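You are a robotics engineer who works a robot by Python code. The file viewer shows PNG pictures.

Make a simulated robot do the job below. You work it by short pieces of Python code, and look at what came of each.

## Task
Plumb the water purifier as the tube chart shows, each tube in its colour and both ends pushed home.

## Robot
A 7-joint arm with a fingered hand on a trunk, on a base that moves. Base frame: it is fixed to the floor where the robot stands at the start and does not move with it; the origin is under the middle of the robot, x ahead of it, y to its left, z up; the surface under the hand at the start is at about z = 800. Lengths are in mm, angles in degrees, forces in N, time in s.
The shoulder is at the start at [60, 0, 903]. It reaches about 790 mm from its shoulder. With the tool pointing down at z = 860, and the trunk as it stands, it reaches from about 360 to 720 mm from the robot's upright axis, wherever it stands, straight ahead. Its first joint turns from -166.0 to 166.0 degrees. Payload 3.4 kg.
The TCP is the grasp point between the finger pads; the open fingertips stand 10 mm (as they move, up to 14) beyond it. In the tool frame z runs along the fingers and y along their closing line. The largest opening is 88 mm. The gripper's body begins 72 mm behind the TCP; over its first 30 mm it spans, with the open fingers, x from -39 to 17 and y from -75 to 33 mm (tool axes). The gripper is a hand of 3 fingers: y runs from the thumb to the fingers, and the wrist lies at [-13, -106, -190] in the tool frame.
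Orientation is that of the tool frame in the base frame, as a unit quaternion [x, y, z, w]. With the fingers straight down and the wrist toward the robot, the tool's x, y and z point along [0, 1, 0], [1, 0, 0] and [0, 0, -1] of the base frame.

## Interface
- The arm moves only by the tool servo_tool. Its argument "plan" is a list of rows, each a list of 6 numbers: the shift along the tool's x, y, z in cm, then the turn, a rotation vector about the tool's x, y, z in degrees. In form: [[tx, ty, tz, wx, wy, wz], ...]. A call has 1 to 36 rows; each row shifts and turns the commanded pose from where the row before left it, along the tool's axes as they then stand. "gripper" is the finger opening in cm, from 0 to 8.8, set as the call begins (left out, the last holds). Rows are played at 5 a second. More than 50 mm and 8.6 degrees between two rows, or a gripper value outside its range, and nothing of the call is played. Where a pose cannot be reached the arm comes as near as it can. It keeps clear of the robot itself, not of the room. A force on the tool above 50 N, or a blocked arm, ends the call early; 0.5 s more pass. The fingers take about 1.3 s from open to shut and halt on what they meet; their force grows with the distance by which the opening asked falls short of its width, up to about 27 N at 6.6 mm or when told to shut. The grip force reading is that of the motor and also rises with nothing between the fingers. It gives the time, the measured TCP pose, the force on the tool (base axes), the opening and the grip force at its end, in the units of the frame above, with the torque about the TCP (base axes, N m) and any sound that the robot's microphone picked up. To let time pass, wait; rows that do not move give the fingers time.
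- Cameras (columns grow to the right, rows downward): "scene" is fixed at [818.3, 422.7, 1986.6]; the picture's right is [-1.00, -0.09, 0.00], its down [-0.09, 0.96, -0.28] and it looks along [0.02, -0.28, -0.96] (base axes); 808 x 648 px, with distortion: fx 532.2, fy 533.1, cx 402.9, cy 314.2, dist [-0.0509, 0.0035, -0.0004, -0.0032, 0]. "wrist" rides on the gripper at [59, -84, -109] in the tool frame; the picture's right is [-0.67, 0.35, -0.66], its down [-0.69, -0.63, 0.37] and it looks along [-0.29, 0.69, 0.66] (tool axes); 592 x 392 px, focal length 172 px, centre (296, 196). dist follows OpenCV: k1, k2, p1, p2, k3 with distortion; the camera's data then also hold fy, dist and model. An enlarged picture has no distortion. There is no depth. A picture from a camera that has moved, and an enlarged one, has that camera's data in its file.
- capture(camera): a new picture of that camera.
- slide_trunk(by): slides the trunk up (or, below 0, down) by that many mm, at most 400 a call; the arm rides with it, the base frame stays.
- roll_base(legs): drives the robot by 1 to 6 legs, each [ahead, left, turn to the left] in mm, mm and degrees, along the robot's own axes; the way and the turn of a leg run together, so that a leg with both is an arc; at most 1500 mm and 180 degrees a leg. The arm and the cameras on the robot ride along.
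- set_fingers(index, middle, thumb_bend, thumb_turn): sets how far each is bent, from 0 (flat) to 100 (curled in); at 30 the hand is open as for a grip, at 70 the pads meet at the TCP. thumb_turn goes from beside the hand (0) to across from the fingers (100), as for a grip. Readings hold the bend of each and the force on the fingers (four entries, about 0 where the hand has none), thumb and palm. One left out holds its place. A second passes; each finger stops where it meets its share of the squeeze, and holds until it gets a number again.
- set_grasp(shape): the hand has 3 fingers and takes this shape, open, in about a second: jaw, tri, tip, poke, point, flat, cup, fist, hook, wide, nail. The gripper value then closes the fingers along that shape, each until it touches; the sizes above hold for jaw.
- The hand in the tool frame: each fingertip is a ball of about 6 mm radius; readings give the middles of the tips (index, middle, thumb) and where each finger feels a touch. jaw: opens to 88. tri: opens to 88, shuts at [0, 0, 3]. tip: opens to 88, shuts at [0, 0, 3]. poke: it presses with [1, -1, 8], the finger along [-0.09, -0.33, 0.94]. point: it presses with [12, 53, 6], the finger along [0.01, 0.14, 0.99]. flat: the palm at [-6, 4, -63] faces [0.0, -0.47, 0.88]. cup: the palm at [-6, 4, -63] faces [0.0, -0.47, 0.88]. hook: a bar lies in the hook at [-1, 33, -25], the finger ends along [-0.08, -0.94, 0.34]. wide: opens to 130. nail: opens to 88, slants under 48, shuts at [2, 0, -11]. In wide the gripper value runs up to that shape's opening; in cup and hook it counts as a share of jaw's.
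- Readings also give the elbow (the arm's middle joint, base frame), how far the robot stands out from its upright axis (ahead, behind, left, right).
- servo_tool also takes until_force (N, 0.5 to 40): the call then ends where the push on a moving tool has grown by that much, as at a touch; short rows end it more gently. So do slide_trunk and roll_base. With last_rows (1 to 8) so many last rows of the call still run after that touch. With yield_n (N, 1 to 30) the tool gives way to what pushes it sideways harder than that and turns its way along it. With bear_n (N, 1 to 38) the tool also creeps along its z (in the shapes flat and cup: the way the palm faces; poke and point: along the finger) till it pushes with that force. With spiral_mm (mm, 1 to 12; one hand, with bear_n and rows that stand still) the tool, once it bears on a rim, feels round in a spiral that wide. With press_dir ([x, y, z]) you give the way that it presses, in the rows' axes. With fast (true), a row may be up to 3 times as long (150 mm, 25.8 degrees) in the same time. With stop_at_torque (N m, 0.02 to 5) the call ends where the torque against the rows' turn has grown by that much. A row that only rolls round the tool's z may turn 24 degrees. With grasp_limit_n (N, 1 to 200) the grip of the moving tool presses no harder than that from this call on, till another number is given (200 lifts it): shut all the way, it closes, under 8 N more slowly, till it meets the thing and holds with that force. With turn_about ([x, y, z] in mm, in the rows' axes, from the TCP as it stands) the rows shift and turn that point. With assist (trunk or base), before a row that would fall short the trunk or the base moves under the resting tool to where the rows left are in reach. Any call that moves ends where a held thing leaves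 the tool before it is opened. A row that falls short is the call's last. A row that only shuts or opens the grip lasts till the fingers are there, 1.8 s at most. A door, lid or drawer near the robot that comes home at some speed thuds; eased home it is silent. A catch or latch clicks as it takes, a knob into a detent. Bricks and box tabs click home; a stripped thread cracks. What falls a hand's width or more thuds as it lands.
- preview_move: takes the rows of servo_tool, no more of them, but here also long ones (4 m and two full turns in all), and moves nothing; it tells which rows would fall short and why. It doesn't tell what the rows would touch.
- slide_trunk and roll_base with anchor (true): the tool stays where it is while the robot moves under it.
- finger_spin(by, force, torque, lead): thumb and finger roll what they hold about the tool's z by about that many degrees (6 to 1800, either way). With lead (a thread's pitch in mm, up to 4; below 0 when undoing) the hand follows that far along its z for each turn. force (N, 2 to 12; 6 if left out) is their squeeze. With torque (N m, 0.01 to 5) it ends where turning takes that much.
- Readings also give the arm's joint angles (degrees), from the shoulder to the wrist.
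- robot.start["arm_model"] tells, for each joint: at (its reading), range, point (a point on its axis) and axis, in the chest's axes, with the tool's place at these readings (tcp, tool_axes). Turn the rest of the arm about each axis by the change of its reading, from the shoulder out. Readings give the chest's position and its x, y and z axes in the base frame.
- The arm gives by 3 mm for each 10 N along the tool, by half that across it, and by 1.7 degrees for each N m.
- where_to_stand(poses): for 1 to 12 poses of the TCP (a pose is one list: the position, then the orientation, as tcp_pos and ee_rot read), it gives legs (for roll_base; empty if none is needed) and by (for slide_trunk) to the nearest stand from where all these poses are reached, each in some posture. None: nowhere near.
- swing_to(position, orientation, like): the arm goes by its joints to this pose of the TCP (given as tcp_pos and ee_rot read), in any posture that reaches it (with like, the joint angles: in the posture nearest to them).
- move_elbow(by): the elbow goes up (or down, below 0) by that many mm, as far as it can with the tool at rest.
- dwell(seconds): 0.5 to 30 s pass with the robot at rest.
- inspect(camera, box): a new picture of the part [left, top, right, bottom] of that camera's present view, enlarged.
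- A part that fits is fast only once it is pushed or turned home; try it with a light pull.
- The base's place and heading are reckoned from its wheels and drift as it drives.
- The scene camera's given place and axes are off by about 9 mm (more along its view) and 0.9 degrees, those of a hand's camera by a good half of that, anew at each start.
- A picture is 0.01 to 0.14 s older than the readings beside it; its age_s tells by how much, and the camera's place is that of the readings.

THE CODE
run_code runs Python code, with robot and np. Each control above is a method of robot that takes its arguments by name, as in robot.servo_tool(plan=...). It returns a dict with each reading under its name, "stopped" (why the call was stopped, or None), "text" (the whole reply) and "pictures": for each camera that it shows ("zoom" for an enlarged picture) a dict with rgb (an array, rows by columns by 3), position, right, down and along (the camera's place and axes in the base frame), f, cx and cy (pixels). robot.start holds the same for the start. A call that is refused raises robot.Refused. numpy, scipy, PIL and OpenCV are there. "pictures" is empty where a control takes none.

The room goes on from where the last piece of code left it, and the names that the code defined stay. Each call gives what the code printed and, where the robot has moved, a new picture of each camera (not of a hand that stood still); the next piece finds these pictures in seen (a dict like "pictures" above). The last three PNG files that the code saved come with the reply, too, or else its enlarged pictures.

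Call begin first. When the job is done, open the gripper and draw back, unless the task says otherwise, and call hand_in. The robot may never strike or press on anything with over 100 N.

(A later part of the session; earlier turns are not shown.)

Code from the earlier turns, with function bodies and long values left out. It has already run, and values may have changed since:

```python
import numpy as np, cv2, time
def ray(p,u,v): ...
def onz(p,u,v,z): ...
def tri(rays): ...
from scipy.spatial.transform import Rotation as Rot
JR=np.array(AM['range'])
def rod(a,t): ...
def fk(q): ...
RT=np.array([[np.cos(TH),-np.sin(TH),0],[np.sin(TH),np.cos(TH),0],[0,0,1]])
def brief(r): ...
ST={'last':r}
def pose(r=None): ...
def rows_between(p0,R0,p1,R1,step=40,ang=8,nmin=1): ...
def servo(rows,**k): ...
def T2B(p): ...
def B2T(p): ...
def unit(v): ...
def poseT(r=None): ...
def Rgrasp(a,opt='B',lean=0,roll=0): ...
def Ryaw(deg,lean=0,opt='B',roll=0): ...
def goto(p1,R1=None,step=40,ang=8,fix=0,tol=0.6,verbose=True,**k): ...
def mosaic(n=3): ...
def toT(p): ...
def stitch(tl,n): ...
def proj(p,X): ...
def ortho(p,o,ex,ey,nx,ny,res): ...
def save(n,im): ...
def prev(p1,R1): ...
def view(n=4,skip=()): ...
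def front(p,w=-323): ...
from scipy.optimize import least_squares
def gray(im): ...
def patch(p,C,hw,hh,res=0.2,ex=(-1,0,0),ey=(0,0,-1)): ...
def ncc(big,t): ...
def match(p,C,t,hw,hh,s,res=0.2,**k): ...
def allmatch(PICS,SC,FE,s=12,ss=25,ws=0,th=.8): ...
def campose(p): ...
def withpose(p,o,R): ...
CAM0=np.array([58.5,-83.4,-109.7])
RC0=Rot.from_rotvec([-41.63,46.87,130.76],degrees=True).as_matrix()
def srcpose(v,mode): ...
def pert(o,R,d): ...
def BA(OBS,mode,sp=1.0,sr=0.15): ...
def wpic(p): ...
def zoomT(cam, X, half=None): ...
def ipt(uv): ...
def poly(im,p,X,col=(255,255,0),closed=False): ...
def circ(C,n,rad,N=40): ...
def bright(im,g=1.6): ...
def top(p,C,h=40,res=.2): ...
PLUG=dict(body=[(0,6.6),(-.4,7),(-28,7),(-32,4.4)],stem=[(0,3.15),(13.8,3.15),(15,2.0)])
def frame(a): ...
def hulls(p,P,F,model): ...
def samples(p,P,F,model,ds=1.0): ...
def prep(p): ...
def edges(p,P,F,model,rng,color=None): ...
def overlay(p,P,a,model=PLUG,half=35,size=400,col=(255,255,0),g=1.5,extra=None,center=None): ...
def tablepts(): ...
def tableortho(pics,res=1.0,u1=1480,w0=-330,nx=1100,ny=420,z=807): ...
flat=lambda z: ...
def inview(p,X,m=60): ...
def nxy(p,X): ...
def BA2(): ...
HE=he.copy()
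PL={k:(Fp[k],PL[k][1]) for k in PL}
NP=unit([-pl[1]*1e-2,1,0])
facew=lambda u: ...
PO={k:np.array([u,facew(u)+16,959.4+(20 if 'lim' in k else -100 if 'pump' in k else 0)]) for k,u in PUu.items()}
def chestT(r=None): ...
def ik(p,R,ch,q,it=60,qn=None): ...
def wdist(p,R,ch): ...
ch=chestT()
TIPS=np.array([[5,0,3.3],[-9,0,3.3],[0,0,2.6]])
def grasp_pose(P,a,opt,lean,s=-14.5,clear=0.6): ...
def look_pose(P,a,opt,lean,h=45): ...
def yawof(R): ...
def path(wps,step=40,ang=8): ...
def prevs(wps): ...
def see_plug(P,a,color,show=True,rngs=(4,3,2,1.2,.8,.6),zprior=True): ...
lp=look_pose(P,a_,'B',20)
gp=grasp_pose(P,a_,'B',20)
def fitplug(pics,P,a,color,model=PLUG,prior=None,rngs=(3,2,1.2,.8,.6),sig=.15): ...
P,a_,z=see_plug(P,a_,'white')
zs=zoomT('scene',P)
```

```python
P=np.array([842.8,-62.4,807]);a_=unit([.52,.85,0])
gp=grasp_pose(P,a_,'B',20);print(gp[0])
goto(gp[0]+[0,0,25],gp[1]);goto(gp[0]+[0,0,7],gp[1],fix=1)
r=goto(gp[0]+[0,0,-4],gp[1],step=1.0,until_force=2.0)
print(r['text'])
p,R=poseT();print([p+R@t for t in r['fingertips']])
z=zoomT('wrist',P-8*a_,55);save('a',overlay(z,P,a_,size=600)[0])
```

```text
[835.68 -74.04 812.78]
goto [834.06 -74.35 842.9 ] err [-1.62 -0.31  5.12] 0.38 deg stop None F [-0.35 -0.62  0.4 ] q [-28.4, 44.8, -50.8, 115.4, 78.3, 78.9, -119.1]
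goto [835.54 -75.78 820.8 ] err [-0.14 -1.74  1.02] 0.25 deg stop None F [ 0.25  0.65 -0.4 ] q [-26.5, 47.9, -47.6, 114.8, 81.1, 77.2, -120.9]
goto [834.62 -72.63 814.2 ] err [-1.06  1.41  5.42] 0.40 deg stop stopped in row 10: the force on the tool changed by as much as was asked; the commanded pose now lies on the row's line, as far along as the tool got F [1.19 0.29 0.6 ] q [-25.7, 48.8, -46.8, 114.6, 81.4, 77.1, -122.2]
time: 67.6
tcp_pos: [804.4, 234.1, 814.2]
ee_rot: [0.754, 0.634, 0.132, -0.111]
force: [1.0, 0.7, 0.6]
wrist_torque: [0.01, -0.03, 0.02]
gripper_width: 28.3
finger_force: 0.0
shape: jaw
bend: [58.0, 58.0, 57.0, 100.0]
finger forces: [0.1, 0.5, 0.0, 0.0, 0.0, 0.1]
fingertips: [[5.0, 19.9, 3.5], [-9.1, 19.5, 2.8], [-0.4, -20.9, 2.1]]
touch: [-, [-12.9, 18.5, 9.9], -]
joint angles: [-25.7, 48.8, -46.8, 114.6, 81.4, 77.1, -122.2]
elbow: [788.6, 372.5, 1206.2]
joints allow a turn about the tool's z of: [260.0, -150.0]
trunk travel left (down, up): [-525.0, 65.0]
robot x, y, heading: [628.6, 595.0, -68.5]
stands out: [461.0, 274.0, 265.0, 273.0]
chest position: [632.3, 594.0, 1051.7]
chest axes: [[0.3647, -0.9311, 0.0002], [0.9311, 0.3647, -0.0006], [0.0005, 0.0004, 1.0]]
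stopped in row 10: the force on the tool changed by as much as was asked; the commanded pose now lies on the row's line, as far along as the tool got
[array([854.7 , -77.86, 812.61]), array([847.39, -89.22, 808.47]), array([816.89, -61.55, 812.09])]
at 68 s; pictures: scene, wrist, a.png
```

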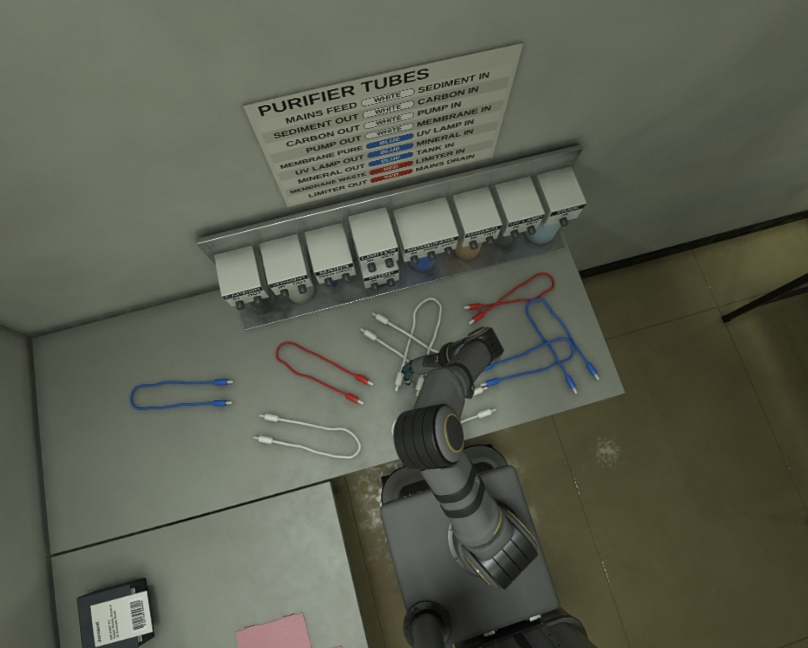

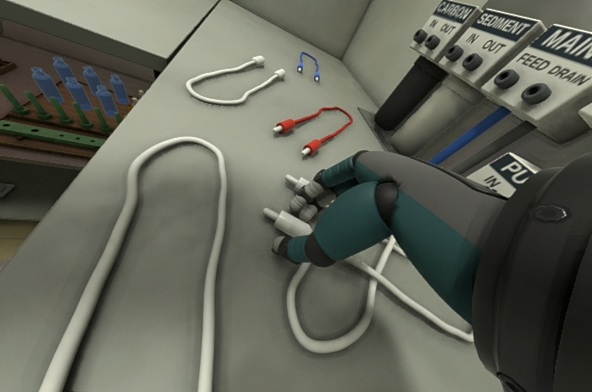

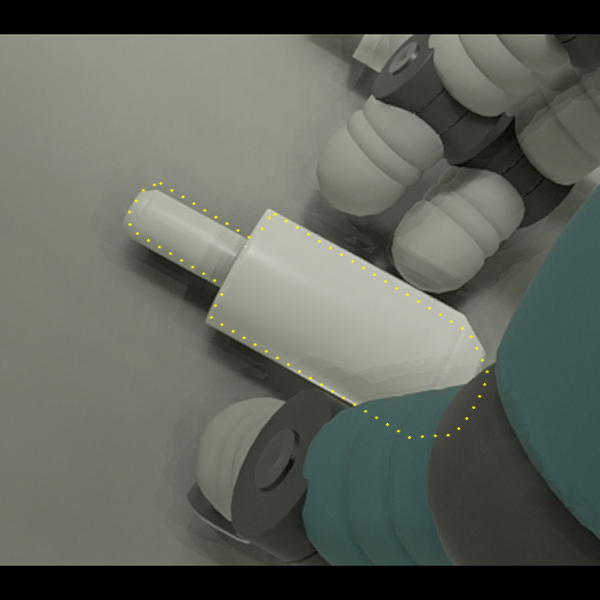

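```python
def hand(r=None):
    r=r or ST['last'];print('w',r['gripper_width'],'ff',r['finger_force'],r['finger forces'],'tips',r['fingertips'],'touch',r.get('touch'),'F',B2T(r['force']),'stop',r['stopped'],[l for l in r['text'].split('\n') if 'sound' in l or 'hear' in l or 'click' in l])
r=servo([[0]*6]*3,gripper=0);hand()
p,R=poseT();z1=zoomT('wrist',p+R@[5,0,5],55)
r=goto(p+[0,0,20],R,step=7);hand()
p,R=poseT();z2=zoomT('wrist',p+R@[5,0,5],55)
save('a',np.hstack([bright(z1['rgb']),bright(z2['rgb'])]))
```

```text
w 9.5 ff 26.8 [16.4, 8.4, 0.1, 0.0, 24.3, 0.0] tips [[3.0, 9.7, 3.8], [-10.0, 10.5, 2.9], [-0.6, -9.1, 2.0]] touch [[2.8, 8.8, 3.9], [-8.9, 8.2, 1.1], [-0.2, -6.3, 2.4]] F [0.05 2.34 3.4 ] stop None []
goto [836.44 -72.91 832.  ] err [ 1.58 -0.08 -2.6 ] 0.16 deg stop None F [ 0.97 -0.27 -0.4 ] q [-27.1, 45.4, -48.5, 115.3, 78.8, 77.4, -119.8]
w 9.1 ff 27.1 [14.3, 9.2, 0.0, 0.0, 23.6, 0.1] tips [[5.2, 9.5, 3.2], [-9.0, 11.1, 2.8], [1.8, -9.1, 3.0]] touch [[4.2, 8.4, 4.0], [-8.5, 8.1, 2.7], [-0.5, -6.0, 2.5]] F [ 0.97 -0.27 -0.4 ] stop None []
at 70 s; pictures: scene, wrist, a.png
```

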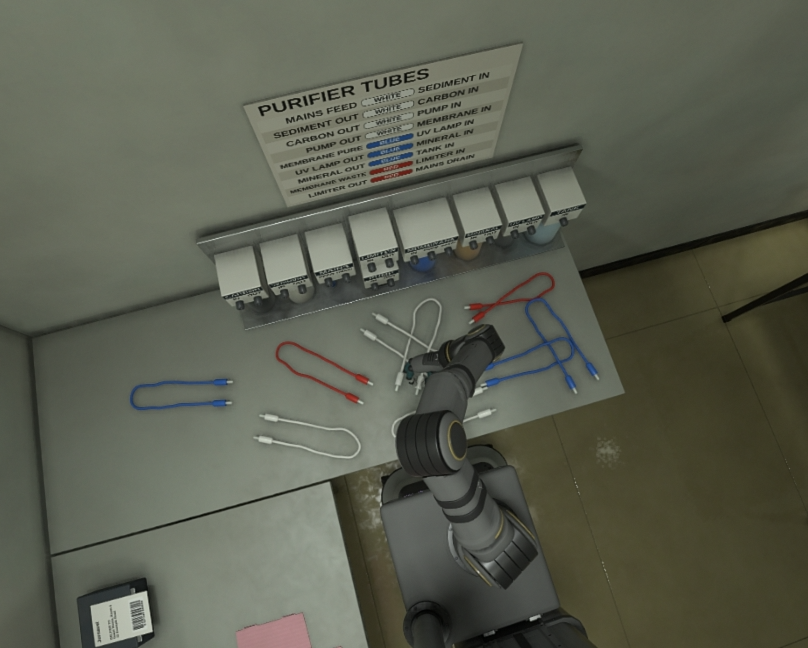

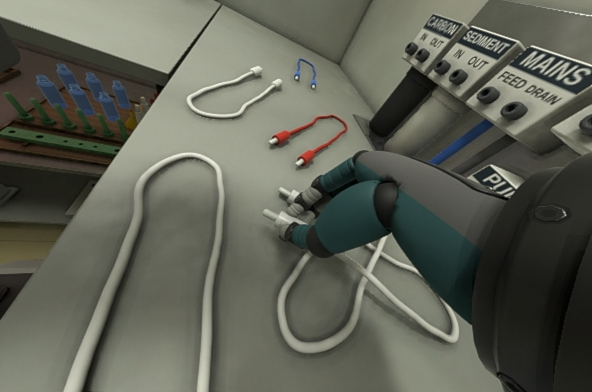

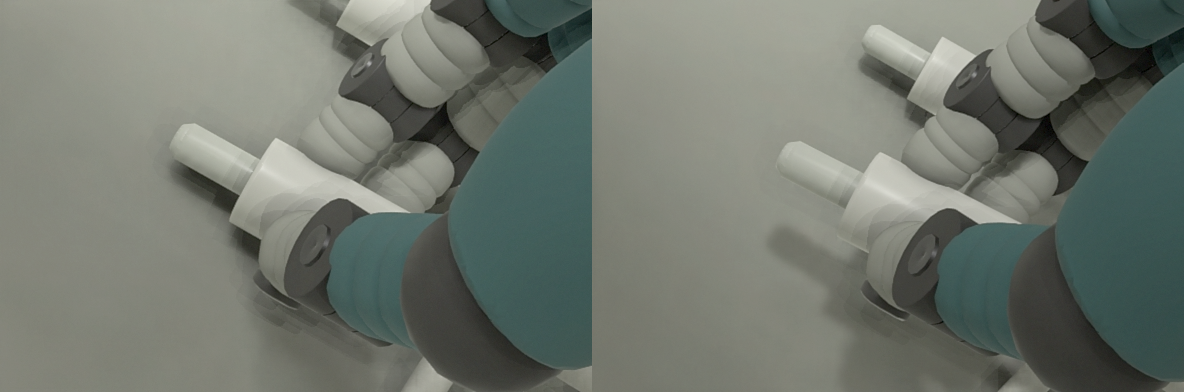

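```python
def capsule(m,p,A,B,rad):
    for t in np.linspace(0,1,12):
        X=A*(1-t)+B*t;uv,z=proj(p,circ(X,X-p['position'],rad,20));cv2.fillConvexPoly(m,np.round(uv).astype(np.int32),1)
def toolpic(z,r=None):
    # the same picture with its pose in the tool frame (fixed mount)
    o,Rc=pert(CAM0,RC0,HE);return withpose(z,o,Rc)
def handmask(zt,r=None):
    r=r or ST['last'];m=np.zeros(zt['rgb'].shape[:2],'u1');I,M,T=map(np.array,r['fingertips'])
    for t in (I,M):capsule(m,zt,t+[0,.5,0],t+[1,16,-22],6.8)
    capsule(m,zt,T,T+[0,-5,-10],7.3);capsule(m,zt,T+[0,-5,-10],T+[-3,-20,-35],9)
    g=zt['rgb'].astype(int);teal=(g[...,1]>g[...,0]*1.35)&(g[...,1]>g[...,2]*.85)&(g[...,1]>g[...,0]+6)
    m|=cv2.dilate(cv2.morphologyEx(teal.astype('u1'),cv2.MORPH_OPEN,np.ones((5,5))),np.ones((9,9)))
    zt['mask']=m;return zt
zt=handmask(toolpic(z2));Ph=np.array([12.5,.7,9]);ah=unit([1,0,.25])
yprior=lambda P_,a:[(P_[1]-a[1]*14-.7)/.4,a[1]/.02]
Ph,ah,q=fitplug([zt],Ph,ah,'white',prior=yprior,rngs=(4,3,2,1.2,.8,.6));print(Ph,ah,q)
im0=overlay(zt,Ph,ah)[0];zz=dict(zt);zz['rgb']=(zt['rgb']*(1-.5*zt['mask'][...,None])).astype('u1');im1=overlay(zz,Ph,ah)[0]
goto([825,-110,950],Ryaw(55,20),step=20)
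r=goto([830,-150,1100],Ryaw(20,45),step=20);hand()
p,R=poseT();zs=zoomT('scene',p+R@Ph);zw=zoomT('wrist',p+R@[5,0,5],55)
save('a',np.hstack([im0,im1,overlay(zs,p+R@Ph,R@ah)[0]]))
```

```text
[ 9.83  0.73 10.1 ] [0.85 0.01 0.53] (37, 39)
goto [ 822.92 -111.64  951.3 ] err [-2.08 -1.64  1.3 ] 0.26 deg stop None F [ 0.26 -0.42 -0.7 ] q [-31.6, 33.8, -58.9, 106.1, 68.7, 84.4, -100.4]
goto [ 826.7 -139.5 1058.2] err [ -3.3  10.5 -41.8] 12.04 deg stop stopped in row 8: the held thing left the tool; the commanded pose is now the measured one F [-0.36  0.46  0.2 ] q [-29.0, 26.4, -61.7, 99.3, 74.1, 90.2, -65.6]
w 0.0 ff 13.4 [0.1, 0.1, 0.0, 0.0, 0.0, 0.0] tips [[5.7, 6.1, 4.1], [-9.0, 4.7, 4.0], [-1.2, -3.2, 2.5]] touch None F [-0.36  0.46  0.2 ] stop stopped in row 8: the held thing left the tool; the commanded pose is now the measured one ['heard: thud']
at 74 s; pictures: scene, wrist, a.png
```

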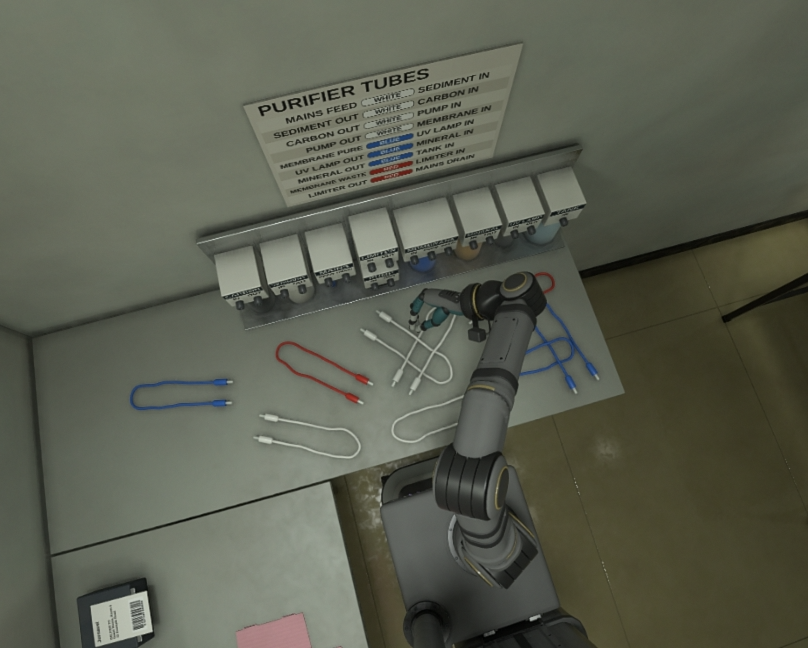

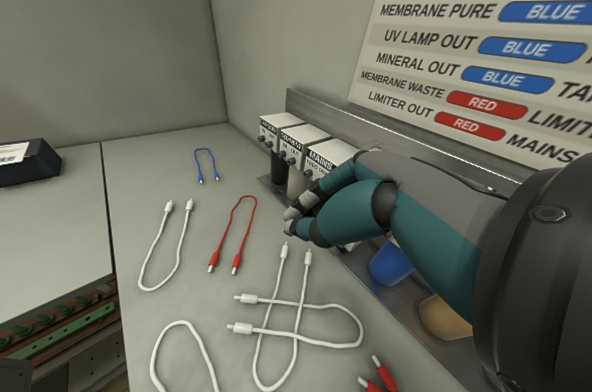

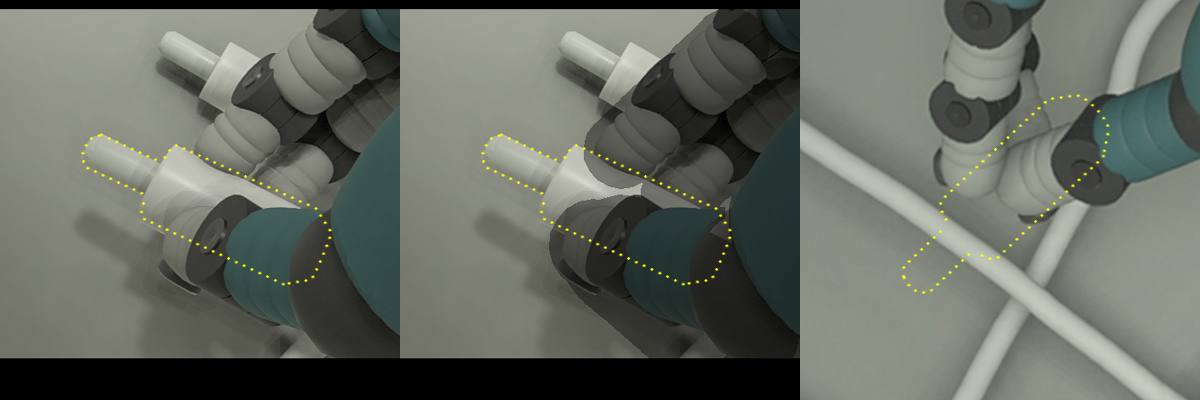

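```python
def grasp_pose(P,a,opt,lean,s=-14.5,clear=0.3):
    a=unit([a[0],a[1],0]);R=Rgrasp(a,opt,lean)
    p=P+a*s-R@[-2,0,3];p[2]=800+7.3+clear-(TIPS@R.T)[:,2].min()
    return p,R
def inhand(color,P0,a0,show=None,y0=.7):
    p,R=poseT();z=zoomT('wrist',p+R@[5,0,5],55);zt=handmask(toolpic(z))
    pr=lambda P_,a:[(P_[1]-a[1]*14-y0)/.4,a[1]/.02]
    Ph,ah,q=fitplug([zt],P0,a0,color,prior=pr,rngs=(4,3,2,1.2,.8,.6))
    c=Ph-ah*14.5
    print('inhand P',Ph,'pitch %.1f yaw %.1f'%(np.degrees(np.arcsin(ah[2])),np.degrees(np.arcsin(ah[1]))),'mid',c,q)
    return Ph,ah,zt
P,a_=PL['B2a']
goto([750,-90,950],Ryaw(5,0),gripper=2.6);goto(*look_pose(P,a_,'B',0),fix=1)
P,a_,z=see_plug(P,a_,'blue');gp=grasp_pose(P,a_,'B',0)
goto(gp[0]+[0,0,22],gp[1]);goto(gp[0]+[0,0,7],gp[1],fix=1)
r=goto(gp[0]+[0,0,-4],gp[1],step=1.0,until_force=2.0);hand()
r=servo([[0]*6]*3,gripper=0,grasp_limit_n=8);hand()
p,R=poseT();Ph,ah,zt=inhand('blue',R.T@(P-p),R.T@a_);ims=[overlay(zt,Ph,ah)[0]]
r=goto(p+[0,0,14],R,step=7);hand()
Ph,ah,zt=inhand('blue',Ph,ah);ims.append(overlay(zt,Ph,ah)[0])
for i in range(2):
    ST['last']=robot.dwell(seconds=8);Ph,ah,zt=inhand('blue',Ph,ah)
hand();ims.append(overlay(zt,Ph,ah)[0])
save('a',np.hstack(ims))
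```

```text
goto [750.77 -89.99 948.5 ] err [ 0.77  0.01 -1.5 ] 0.33 deg stop None F [ 0.53  0.54 -0.4 ] q [-88.0, 21.3, -110.4, 136.9, 72.4, 34.9, -79.6]
goto [653.95 -69.7  856.1 ] err [-1.43  0.82  0.2 ] 0.42 deg stop None F [ 0.76  0.57 -0.6 ] q [-87.4, -25.7, -120.9, 135.3, 43.2, 3.8, -85.8]
plug [689.12 -67.86 806.88] [1.   0.06 0.01] (50, 54) moved [-0.73  1.42 -0.12]
goto [676.93 -71.86 834.7 ] err [ 0.28 -3.22  1.8 ] 0.36 deg stop None F [ 0.15 -0.17 -0.3 ] q [-87.8, -33.8, -118.6, 137.8, 41.0, -5.0, -88.0]
goto [677.56 -68.02 817.6 ] err [ 0.91  0.62 -0.3 ] 0.24 deg stop None F [0.28 1.28 0.2 ] q [-88.9, -38.4, -120.9, 137.5, 38.7, -7.9, -89.1]
goto [676.29 -66.03 809.9 ] err [-0.36  2.61  3.  ] 0.14 deg stop stopped in row 8: the force on the tool changed by as much as was asked; the commanded pose now lies on the row's line, as far along as the tool got F [-0.05 -0.41  1.2 ] q [-88.7, -40.9, -121.5, 137.4, 37.0, -9.6, -89.6]
w 26.6 ff 0.2 [0.0, 0.7, 0.0, 0.1, 0.2, 0.0] tips [[5.1, 18.9, 3.4], [-9.5, 19.7, 3.1], [0.0, -19.8, 1.7]] touch [None, [-5.9, 18.2, 10.6], None] F [-0.05 -0.41  1.2 ] stop stopped in row 8: the force on the tool changed by as much as was asked; the commanded pose now lies on the row's line, as far along as the tool got []
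w 9.6 ff 8.2 [1.7, 1.9, 0.1, 0.0, 4.9, 0.0] tips [[4.8, 11.3, 3.0], [-9.3, 10.0, 4.3], [-0.2, -13.5, 3.5]] touch [[4.9, 6.0, 3.4], [-8.8, 6.3, 4.0], [1.0, -11.3, 4.7]] F [-0.84  0.86  1.  ] stop None []
inhand P [13.17  0.34  5.91] pitch -0.7 yaw -0.2 mid [-1.33  0.4   6.1 ] (30, 32)
goto [675.13 -65.15 824.5 ] err [-1.33  0.73  0.3 ] 0.00 deg stop None F [-0.33 -0.3  -0.8 ] q [-87.7, -36.5, -119.9, 137.9, 38.8, -6.5, -88.4]
w 9.2 ff 8.2 [4.5, 3.7, 0.0, 0.1, 8.3, 0.0] tips [[4.8, 11.3, 3.0], [-9.3, 10.0, 4.3], [1.4, -12.1, 1.5]] touch [[5.2, 6.8, 2.6], [-8.7, 5.6, 3.7], [0.3, -7.5, 2.7]] F [-0.33 -0.3  -0.8 ] stop None []
inhand P [13.81  0.65  4.03] pitch -9.1 yaw 0.1 mid [-0.51  0.62  6.32] (26, 27)
inhand P [13.57  0.64  5.33] pitch -8.0 yaw -0.1 mid [-0.79  0.67  7.34] (24, 25)
inhand P [13.21  0.56  4.65] pitch -5.2 yaw -0.1 mid [-1.23  0.59  5.96] (20, 20)
w 8.6 ff 8.0 [4.2, 3.3, 0.0, 0.0, 7.7, 0.0] tips [[5.4, 10.6, 2.8], [-9.7, 9.5, 4.8], [0.6, -13.1, 3.5]] touch [[5.2, 5.3, 2.6], [-10.2, 5.0, 3.2], [-0.6, -8.9, 2.8]] F [ 0.06 -0.67 -0.1 ] stop None []
at 101 s; pictures: scene, wrist, look.png, a.png
```

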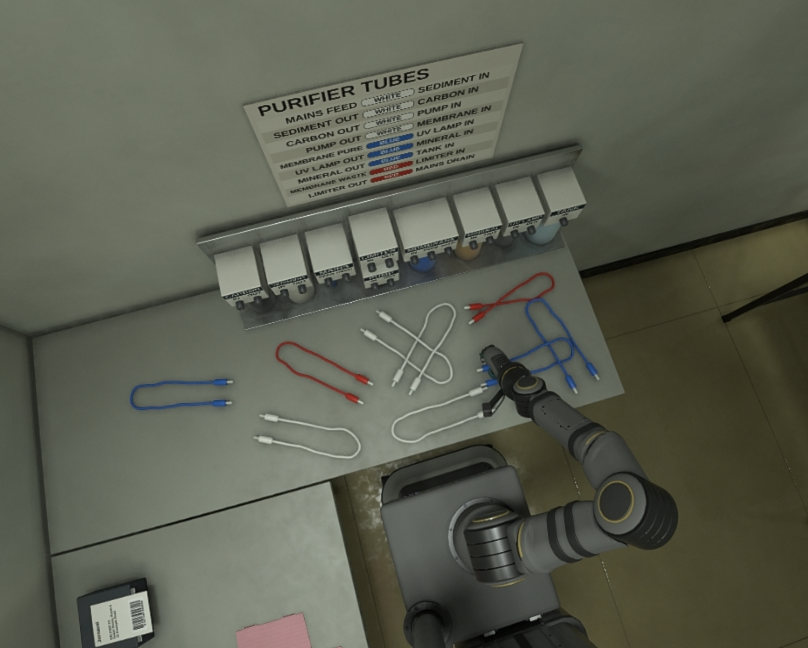

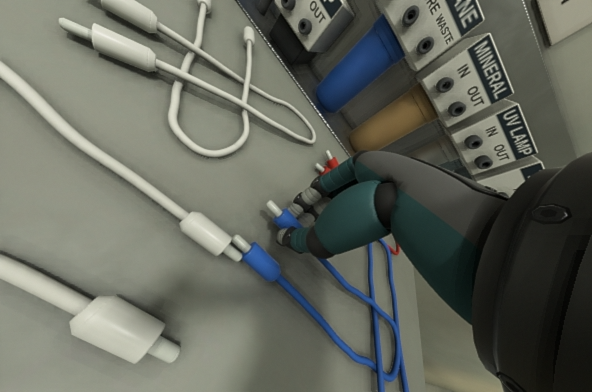

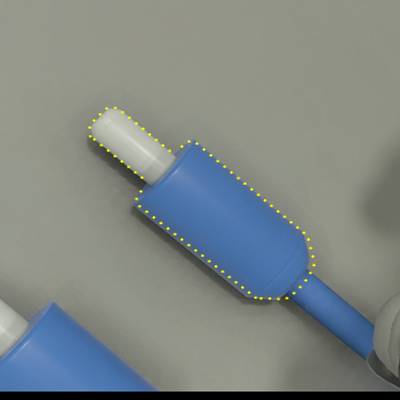

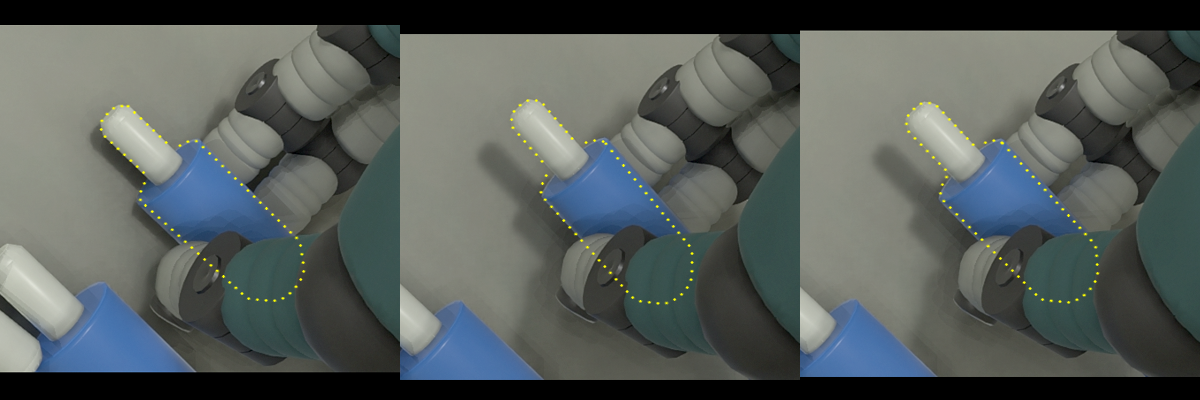

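```python
def handmask(zt,r=None):
    r=r or ST['last'];m=np.zeros(zt['rgb'].shape[:2],'u1');I,M,T=map(np.array,r['fingertips'])
    for t in (I,M):capsule(m,zt,t+[0,-1,0],t+[0,0,-4],4.0)
    capsule(m,zt,T+[0,0,1],T+[0,-5,-10],6.8);capsule(m,zt,T+[0,-5,-10],T+[-3,-20,-35],9)
    g=zt['rgb'].astype(int);teal=(g[...,1]>g[...,0]*1.35)&(g[...,1]>g[...,2]*.85)&(g[...,1]>g[...,0]+6)
    m|=cv2.dilate(cv2.morphologyEx(teal.astype('u1'),cv2.MORPH_OPEN,np.ones((5,5))),np.ones((9,9)))
    zt['mask']=m;return zt
def inhand(color,P0,a0,sy=.8,sa=.05,verbose=True):
    r=ST['last'];p,R=poseT();z=zoomT('wrist',p+R@[4,0,5],49.3);zt=handmask(toolpic(z))
    I,M,T=map(np.array,r['fingertips']);y0=(.64*I[1]+.36*M[1]+T[1])/2
    pr=lambda P_,a:[(P_[1]-a[1]*14-y0)/sy,a[1]/sa]
    Ph,ah,q=fitplug([zt],P0,a0,color,prior=pr,rngs=(4,3,2,1.2,.8,.6,.5))
    if verbose:print('inhand P',Ph,'pitch %.1f yaw %.1f'%(np.degrees(np.arcsin(ah[2])),np.degrees(np.arcsin(ah[1]))),'mid',Ph-ah*14.5,'tip',Ph+ah*14,'y0 %.1f'%y0,q)
    return Ph,ah,zt
ims=[]
Ph,ah,zt=inhand('blue',Ph,ah);ims.append(overlay(zt,Ph,ah,half=28)[0])
r=servo([[0]*6]*3,gripper=0,grasp_limit_n=16);hand();Ph,ah,zt=inhand('blue',Ph,ah)
ST['last']=robot.dwell(seconds=8);Ph,ah,zt=inhand('blue',Ph,ah);ims.append(overlay(zt,Ph,ah,half=28)[0])
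r=servo([[0]*6]*3,gripper=0,grasp_limit_n=200);hand();Ph,ah,zt=inhand('blue',Ph,ah)
for i in range(3):
    ST['last']=robot.dwell(seconds=3);Ph,ah,zt=inhand('blue',Ph,ah)
hand();ims.append(overlay(zt,Ph,ah,half=28)[0])
save('a',np.hstack(ims))
```

```text
inhand P [13.72 -1.27  2.18] pitch -2.4 yaw 1.1 mid [-0.77 -1.55  2.77] tip [27.7 -1.   1.6] y0 -1.4 (31, 31)
w 8.9 ff 16.2 [9.5, 6.8, 0.0, 0.0, 16.2, 0.0] tips [[5.0, 9.1, 3.2], [-9.7, 9.5, 4.8], [-1.1, -12.9, 2.9]] touch [[4.9, 6.0, 3.3], [-10.0, 6.4, 3.9], [-0.4, -9.0, 2.8]] F [-0.38  0.68  0.  ] stop None []
inhand P [13.66 -1.9   1.3 ] pitch -3.1 yaw -1.6 mid [-0.81 -1.5   2.08] tip [27.64 -2.28  0.55] y0 -1.8 (32, 33)
inhand P [14.46 -2.21  1.84] pitch -2.8 yaw -1.4 mid [-0.02 -1.84  2.54] tip [28.44 -2.56  1.16] y0 -1.6 (31, 32)
w 6.0 ff 26.9 [16.0, 9.7, 0.0, 0.1, 25.5, 0.0] tips [[4.9, 9.1, 3.0], [-8.6, 6.8, 3.4], [2.2, -12.6, 3.4]] touch [[4.3, 6.4, 3.3], [-8.4, 3.9, 2.2], [1.2, -9.3, 3.8]] F [ 0.19 -0.61 -0.1 ] stop None []
inhand P [15.55 -1.44  1.3 ] pitch -5.3 yaw 2.6 mid [ 1.13 -2.1   2.65] tip [29.48 -0.8  -0.01] y0 -2.2 (34, 34)
inhand P [14.04 -0.97  2.29] pitch -3.1 yaw 2.1 mid [-0.42 -1.51  3.08] tip [28.01 -0.45  1.52] y0 -1.4 (39, 40)
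inhand P [12.92 -3.1   1.72] pitch -2.6 yaw -3.0 mid [-1.55 -2.35  2.38] tip [26.89 -3.82  1.07] y0 -2.5 (33, 33)
inhand P [14.62 -0.97  1.37] pitch -6.6 yaw 4.8 mid [ 0.27 -2.19  3.03] tip [28.48  0.2  -0.24] y0 -2.5 (25, 26)
w 5.4 ff 26.8 [17.9, 8.6, 0.0, 0.1, 26.5, 0.1] tips [[5.3, 8.2, 3.4], [-6.4, 7.8, 2.9], [2.7, -13.0, 2.8]] touch [[5.2, 5.8, 3.0], [-6.9, 3.7, 3.2], [3.4, -8.6, 3.2]] F [0.17 0.15 0.1 ] stop None []
at 120 s; pictures: scene, wrist, a.png
```

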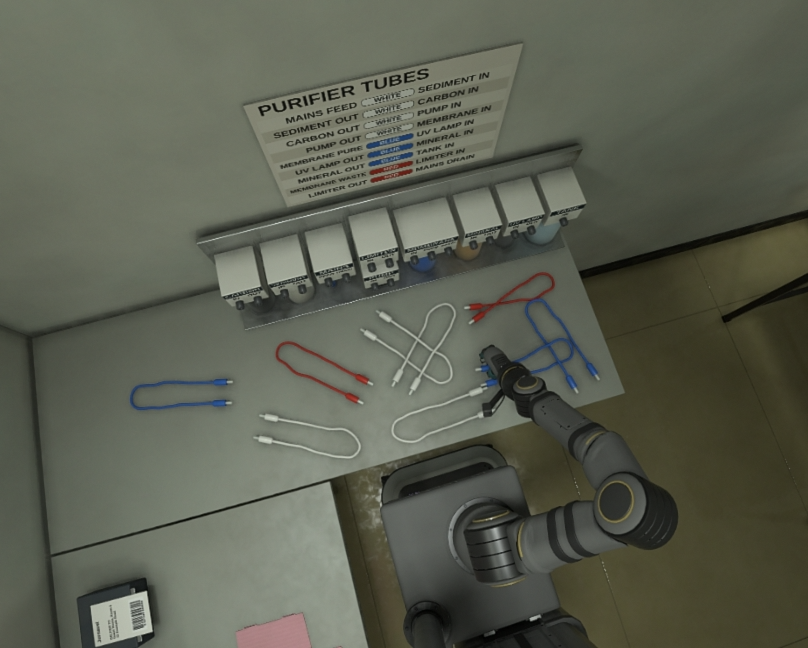

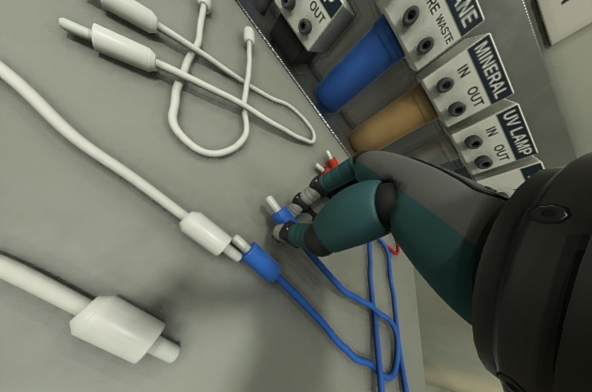

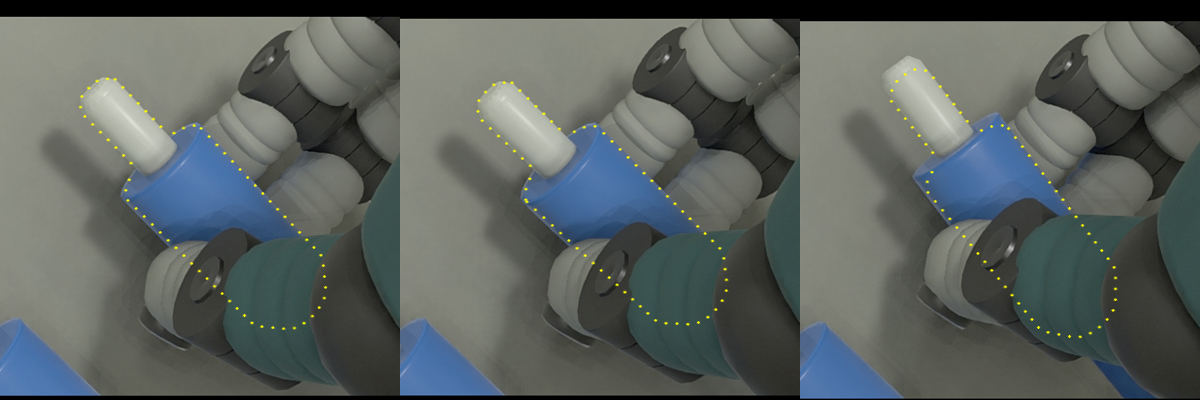

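```python
p,R=poseT()
servo([[0]*6],gripper=0,grasp_limit_n=8)
r=goto(p-[0,0,16],R,step=2,until_force=2);r=servo([[0]*6]*2,gripper=2.6)
goto(p+[0,0,30],R)
P,a_=PL['B2a']
goto(*look_pose(P,a_,'B',20),fix=1)
P,a_,z=see_plug(P+[2,1,0],a_,'blue')
def descend(P,a_,opt,lean,force=8,s=-14.5):
    gp=grasp_pose(P,a_,opt,lean,s)
    goto(gp[0]+[0,0,22],gp[1],verbose=False);goto(gp[0]+[0,0,6],gp[1],fix=1,verbose=False)
    r=goto(gp[0]+[0,0,-4],gp[1],step=1.0,until_force=2.0,verbose=False);hand()
    r=servo([[0]*6]*3,gripper=0,grasp_limit_n=force);hand()
descend(P,a_,'B',20)
p,R=poseT();Ph,ah,zt=inhand('blue',R.T@(P-p),R.T@a_);ims=[overlay(zt,Ph,ah,half=28)[0]]
r=goto(p+[0,0,14],R,step=7);hand()
Ph,ah,zt=inhand('blue',Ph,ah);ims.append(overlay(zt,Ph,ah,half=28)[0])
for i in range(3):
    ST['last']=robot.dwell(seconds=8);Ph,ah,zt=inhand('blue',Ph,ah)
hand();ims.append(overlay(zt,Ph,ah,half=28)[0])
save('a',np.hstack(ims))
```

```text
goto [676.39 -67.14 809.6 ] err [ 1.47 -1.75  1.  ] 0.00 deg stop stopped in row 9: the force on the tool changed by as much as was asked; the commanded pose now lies on the row's line, as far along as the tool got F [ 0.17 -0.39  1.2 ] q [-89.1, -40.6, -121.7, 137.4, 36.8, -9.4, -89.0]
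goto [673.87 -65.63 855.2 ] err [-1.06 -0.23  0.6 ] 0.11 deg stop None F [-0.26  0.42  0.3 ] q [-84.3, -26.5, -115.6, 138.4, 41.4, 1.1, -84.6]
goto [655.9  -69.92 859.5 ] err [1.67 0.65 0.72] 0.13 deg stop None F [ 0.22  0.56 -0.9 ] q [-88.7, -33.6, -129.7, 125.4, 37.6, 24.4, -77.6]
plug [689.68 -65.59 806.98] [ 1.    0.07 -0.02] (53, 57) moved [-2.17  2.68 -0.02]
goto [677.9  -65.48 813.3 ] err [1.83 1.06 3.52] 0.23 deg stop stopped in row 9: the force on the tool changed by as much as was asked; the commanded pose now lies on the row's line, as far along as the tool got F [-0.65 -0.29 -0.5 ] q [-90.6, -43.3, -131.0, 127.4, 37.8, 15.7, -84.8]
w 26.7 ff 0.1 [0.0, 0.2, 0.0, 0.0, 0.1, 0.0] tips [[5.1, 18.8, 2.9], [-9.1, 18.8, 3.0], [0.0, -19.6, 1.9]] touch None F [-0.65 -0.29 -0.5 ] stop stopped in row 9: the force on the tool changed by as much as was asked; the commanded pose now lies on the row's line, as far along as the tool got []
w 9.7 ff 7.5 [4.1, 2.5, 0.1, 0.1, 6.2, 0.0] tips [[4.7, 8.0, 3.1], [-10.5, 9.0, 3.3], [0.5, -13.0, 2.2]] touch [[5.1, 3.5, 4.9], [-9.7, 5.5, 3.7], [-0.7, -8.9, 3.5]] F [-0.22 -0.56  0.9 ] stop None []
inhand P [ 7.95 -3.12  9.  ] pitch 20.7 yaw -0.7 mid [-5.61 -2.95  3.87] tip [21.05 -3.29 13.94] y0 -2.3 (41, 41)
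goto [678.29 -65.31 827.9 ] err [-1.65  1.28  0.8 ] 0.11 deg stop None F [ 0.5  -0.09 -0.2 ] q [-89.8, -39.9, -129.6, 128.1, 38.2, 17.6, -82.9]
w 9.6 ff 8.2 [3.9, 2.3, 0.0, 0.0, 6.0, 0.0] tips [[5.2, 7.6, 3.4], [-10.5, 9.0, 3.3], [0.5, -13.0, 2.2]] touch [[5.1, 3.7, 4.5], [-10.0, 5.8, 2.6], [-0.6, -7.8, 3.6]] F [ 0.5  -0.09 -0.2 ] stop None []
inhand P [ 7.95 -3.3   8.96] pitch 20.8 yaw -1.1 mid [-5.61 -3.03  3.81] tip [21.03 -3.57 13.92] y0 -2.4 (40, 41)
inhand P [ 7.59 -2.49  9.73] pitch 23.5 yaw 0.3 mid [-5.71 -2.57  3.96] tip [20.44 -2.41 15.31] y0 -2.2 (37, 40)
inhand P [ 7.59 -2.19 10.1 ] pitch 23.6 yaw 1.3 mid [-5.69 -2.5   4.28] tip [20.41 -1.88 15.71] y0 -2.2 (38, 40)
inhand P [ 7.33 -2.91  9.64] pitch 22.4 yaw -1.8 mid [-6.06 -2.44  4.11] tip [20.27 -3.36 14.98] y0 -1.9 (38, 38)
w 9.4 ff 8.8 [3.5, 3.4, 0.0, 0.1, 6.9, 0.0] tips [[5.8, 8.3, 2.7], [-8.9, 10.2, 3.1], [-1.2, -12.8, 1.8]] touch [[4.1, 4.7, 5.2], [-8.8, 6.0, 3.4], [-0.8, -9.3, 4.7]] F [ 0.13  0.06 -0.1 ] stop None []
at 161 s; pictures: scene, wrist, look.png, a.png
```

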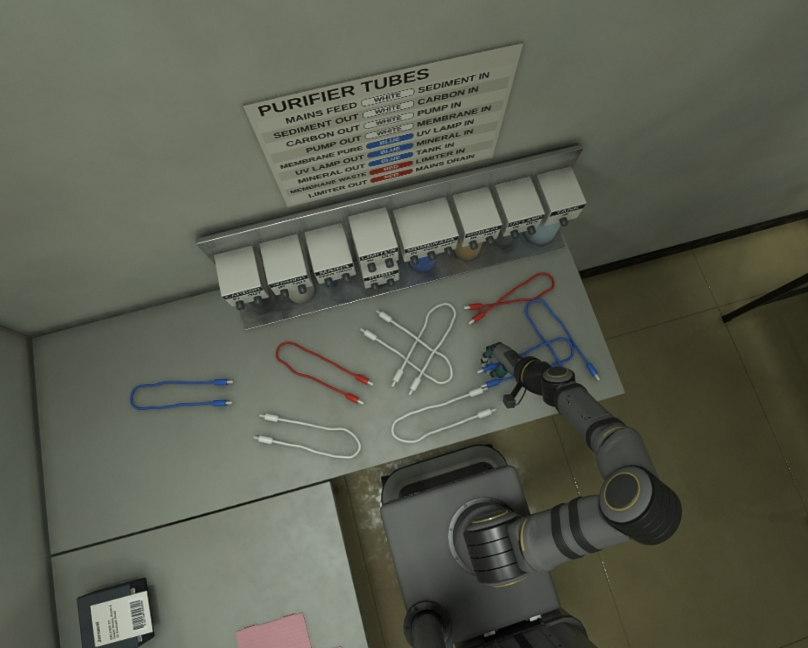

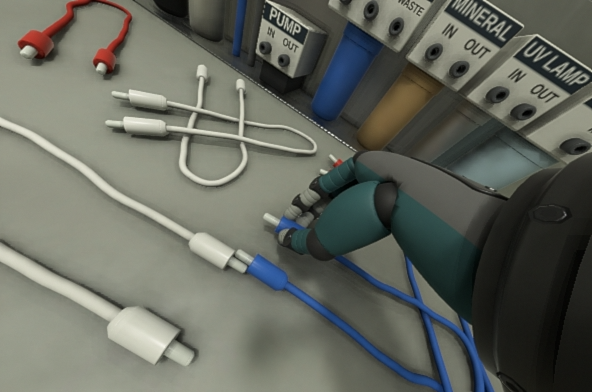

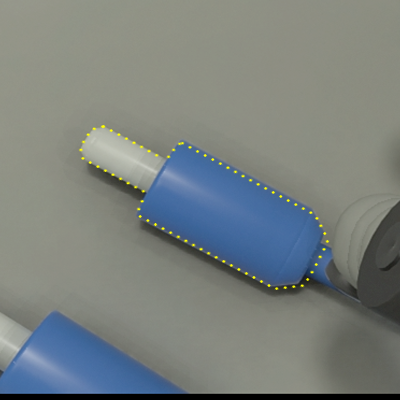

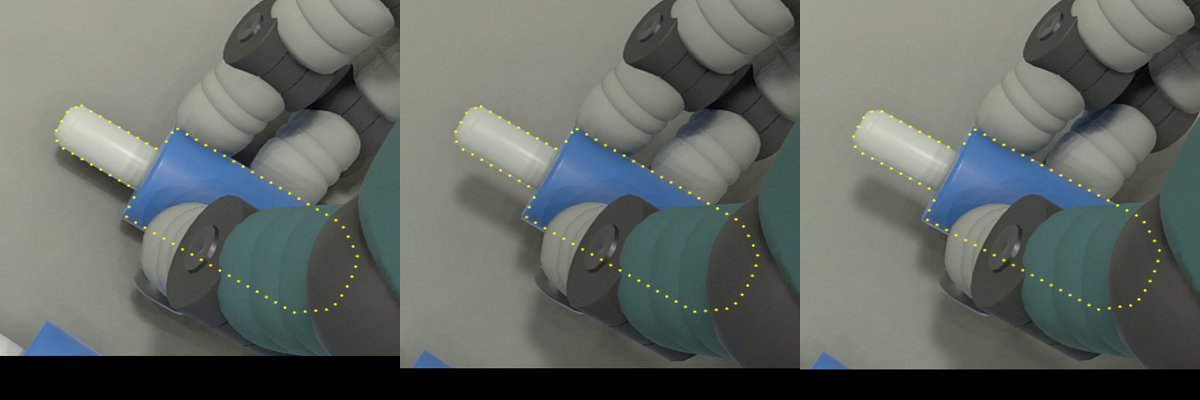

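```python
def campos():
    c=wpic(robot.capture(camera='wrist')['pictures']['wrist']);o,Rc=campose(c);ot,Rt=pert(CAM0,RC0,HE);R=Rc@Rt.T;return o-R@ot,R
def step(d,n=1,hold=0,**k):
    p,R=poseT();return servo([[float(x) for x in R.T@np.array(d,float)/10/n]+[0,0,0]]*n+[[0]*6]*hold,**k)
p0,R0=poseT();c0,_=campos();print(p0,c0);tot=np.zeros(3)
for d in [[0,0,0],[0,0,0],[1,0,0],[1,0,0],[1,0,0],[1,0,0],[0,0,0],[-1,0,0],[-1,0,0],[-1,0,0],[-1,0,0],[0,0,1],[0,0,1],[0,0,1],[0,0,-1],[0,0,-1],[0,0,-1],[0,2,0],[0,2,0],[0,-2,0],[0,-2,0],[0,0,0]]:
    r=step(d);tot+=d;print(tot,'tcp',poseT()[0]-p0,'cam',campos()[0]-c0,r['time'])
```

```text
[678.42 -65.25 827.8 ] [678.82 -66.79 828.1 ]
[0. 0. 0.] tcp [0. 0. 0.] cam [-0.01  0.   -0.  ] 160.8
[0. 0. 0.] tcp [0. 0. 0.] cam [-0.  0. -0.] 161.2
[1. 0. 0.] tcp [ 0.47 -0.72 -0.7 ] cam [ 0.59 -1.31 -0.52] 161.8
[2. 0. 0.] tcp [ 0.37 -2.08 -0.8 ] cam [ 2.4   2.13 -0.04] 162.2
[3. 0. 0.] tcp [ 3.32 -1.4  -0.9 ] cam [ 3.76 -0.09 -1.31] 162.7
[4. 0. 0.] tcp [ 4.08 -1.37 -0.4 ] cam [ 5.34 -0.77 -1.45] 163.3
[4. 0. 0.] tcp [ 4.08 -1.37 -0.3 ] cam [ 5.44 -0.81 -1.45] 163.5
[3. 0. 0.] tcp [ 4.16 -0.33  0.8 ] cam [ 3.49  1.04 -0.4 ] 164.1
[2. 0. 0.] tcp [ 2.7  -1.05 -0.8 ] cam [ 2.24  1.36 -0.22] 164.8
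[1. 0. 0.] tcp [ 1.87 -1.26  0.7 ] cam [ 0.53 -0.16 -0.89] 165.4
[0. 0. 0.] tcp [ 0.85 -1.4  -0.8 ] cam [0.89 1.06 0.13] 165.8
[0. 0. 1.] tcp [ 0.06 -0.67  2.6 ] cam [0.5  0.95 1.44] 166.3
[0. 0. 2.] tcp [ 0.85 -1.4   1.7 ] cam [1.09 0.69 2.18] 166.8
[0. 0. 3.] tcp [ 0.13 -1.87  2.8 ] cam [0.06 0.6  2.72] 167.4
[0. 0. 2.] tcp [-0.57 -2.03  3.5 ] cam [0.1  0.25 2.52] 168.0
[0. 0. 1.] tcp [-0.66 -0.6   2.3 ] cam [0.15 0.16 1.21] 168.5
[0. 0. 0.] tcp [ 1.2  -0.79 -0.4 ] cam [0.84 0.45 0.7 ] 169.0
[0. 2. 0.] tcp [ 1.18 -0.56 -0.6 ] cam [0.78 0.69 0.49] 169.2
[0. 4. 0.] tcp [ 0.36  2.86 -1.4 ] cam [-0.37  4.68 -1.13] 169.8
[0. 2. 0.] tcp [0.57 2.57 0.5 ] cam [ 0.22  3.76 -0.35] 170.3
[0. 0. 0.] tcp [ 0.95 -2.52  0.9 ] cam [ 0.43 -0.27  0.05] 170.8
[0. 0. 0.] tcp [ 0.95 -2.52  0.9 ] cam [ 0.53 -0.33  0.06] 171.1
at 171 s; pictures: scene, wrist
```

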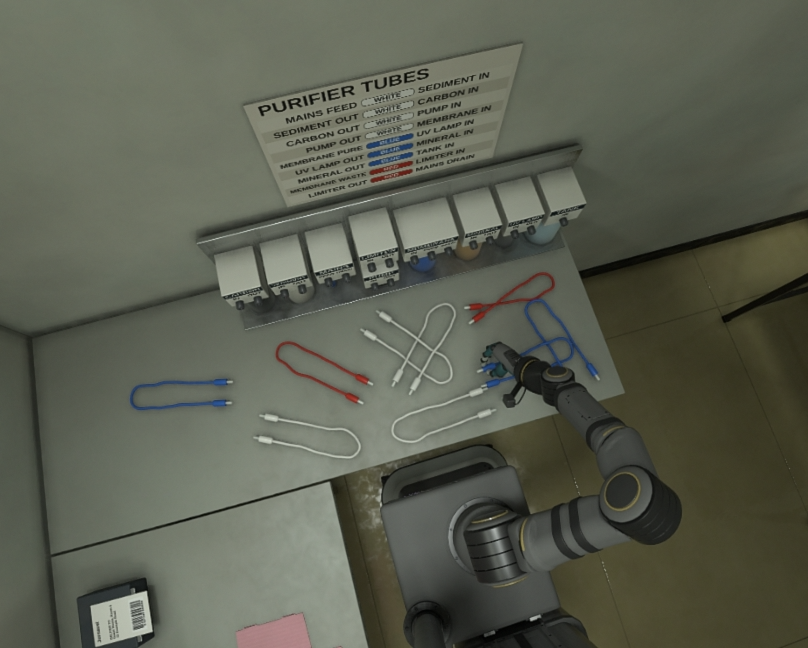

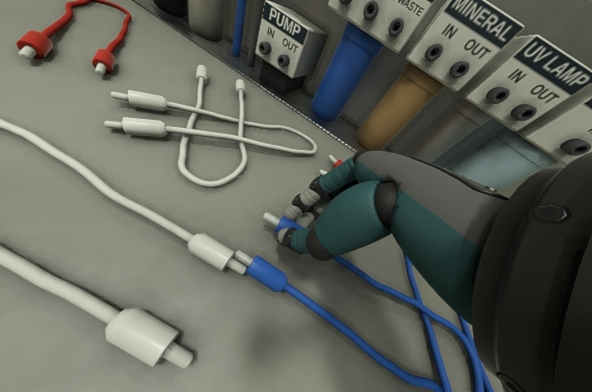

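```python
CAM0=np.array([58.9,-83.6,-109.4])
REG=dict(R=RT.T.copy(),t=np.zeros(3))   # base -> table
def B2T(v):return REG['R']@np.array(v,float)
def rawpose(r):return REG['R']@np.array(r['tcp_pos'],float)+REG['t'],REG['R']@Rot.from_quat(r['ee_rot']).as_matrix()
KF={}
def kreset(r):
    ST['last']=r;p,R=rawpose(r);KF.update(p=p,C=np.eye(3)*.5,R=R,seen=p.copy(),cseen=None)
def kupd(z,var=.5):
    K=KF['C']@np.linalg.inv(KF['C']+np.eye(3)*var);KF['p']=KF['p']+K@(z-KF['p']);KF['C']=(np.eye(3)-K)@KF['C']
def poseT(r=None):
    if r is not None:return rawpose(r)
    return KF['p'].copy(),KF['R'].copy()
def servo(rows,**k):
    r=robot.servo_tool(plan=rows,**k);ST['last']=r
    R=KF['R'].copy();d=np.zeros(3);L=0;A=0
    for row in rows:
        s=R@np.array(row[:3],float)*10;d+=s;L+=np.linalg.norm(s);A+=np.linalg.norm(row[3:]);R=R@Rot.from_rotvec(row[3:],degrees=True).as_matrix()
    z,Rz=rawpose(r);KF['p']=KF['p']+d;KF['C']=KF['C']+np.eye(3)*((.08+.008*L+.02*A)**2);KF['R']=Rz
    if r['stopped'] and L>0:KF['C']=KF['C']+np.outer(d,d)*4+np.eye(3)*.1
    if any(x in k for x in('bear_n','yield_n','spiral_mm')):KF['C']=KF['C']+np.eye(3)*50
    e=z-KF['p']
    if e@np.linalg.solve(KF['C']+np.eye(3)*.5,e)>22:KF['C']=KF['C']+np.eye(3)*(e@e)
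    if np.linalg.norm(z-KF['seen'])>.25 or L>.5:kupd(z);KF['seen']=z
    return r
def wpic(z):
    ot,Rt=pert(CAM0,RC0,HE)
    g=REG['R']@np.array(z['position'],float)+REG['t']-KF['R']@CAM0
    if KF['cseen'] is None or np.linalg.norm(g-KF['cseen'])>.3:kupd(g,.6);KF['cseen']=g
    return withpose(z,KF['p']+KF['R']@ot,KF['R']@Rt)
def goto(p1,R1=None,step=40,ang=8,fix=0,verbose=True,**k):
    p,R=poseT();p1=np.array(p1,float)
    if R1 is None:R1=R
    rows=rows_between(p,R,p1,R1,step,ang)
    while rows:
        r=servo(rows[:36],**k);rows=rows[36:]
        if r['stopped']:break
    for i in range(fix):
        if r['stopped']:break
        p,R=poseT();r=servo(rows_between(p,R,p1,R1)+[[0]*6])
    p,R=poseT()
    if verbose or (r['stopped'] and 'as was asked' not in r['stopped']):print('goto',p,'err',p-p1,'%.1f deg'%np.degrees(Rot.from_matrix(R.T@R1).magnitude()),'stop',r['stopped'],'F',B2T(r['force']),'q',r['joint angles'],'elb',np.round(B2T(r['elbow'])))
    return r
kreset(ST['last']);p,R=poseT()
r=goto(p-[0,0,17],R,step=2,until_force=2);r=servo([[0]*6]*2,gripper=2.6)
goto(p+[0,0,40],R,verbose=False);goto([800,-150,960],Ryaw(-30,0))
r=robot.roll_base(legs=[[20,42,0]]);kreset(r);print(r['stopped'],r['robot x, y, heading'],B2T(r['chest position']))
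r=robot.slide_trunk(by=40);kreset(r);print(r['stopped'],r['trunk travel left (down, up)'])
r=robot.move_elbow(by=150);kreset(r);print(r['stopped'],r['joint angles'],B2T(r['elbow']))
```

```text
goto [678.93 -66.56 815.1 ] err [-0.44  1.2   3.4 ] 0.0 deg stop stopped in row 9: the force on the tool changed by as much as was asked; the commanded pose now lies on the row's line, as far along as the tool got F [-0.36 -0.93  1.1 ] q [-90.1, -43.5, -130.5, 127.5, 36.4, 15.5, -83.6] elb [ 607.  237. 1227.]
goto [ 802.83 -151.54  958.63] err [ 2.83 -1.54 -1.37] 0.2 deg stop None F [ 0.45  0.04 -0.1 ] q [-136.9, -6.7, -127.8, 122.7, -53.9, 33.9, 78.5] elb [ 790.  208. 1306.]
None [677.9, 592.6, -68.8] [ 845.43  305.33 1051.5 ]
None [-564.0, 26.0]
None [-136.1, -6.9, -127.0, 122.7, -54.0, 33.9, 78.5] [ 829.45  189.47 1346.5 ]
at 181 s; pictures: scene, wrist
```

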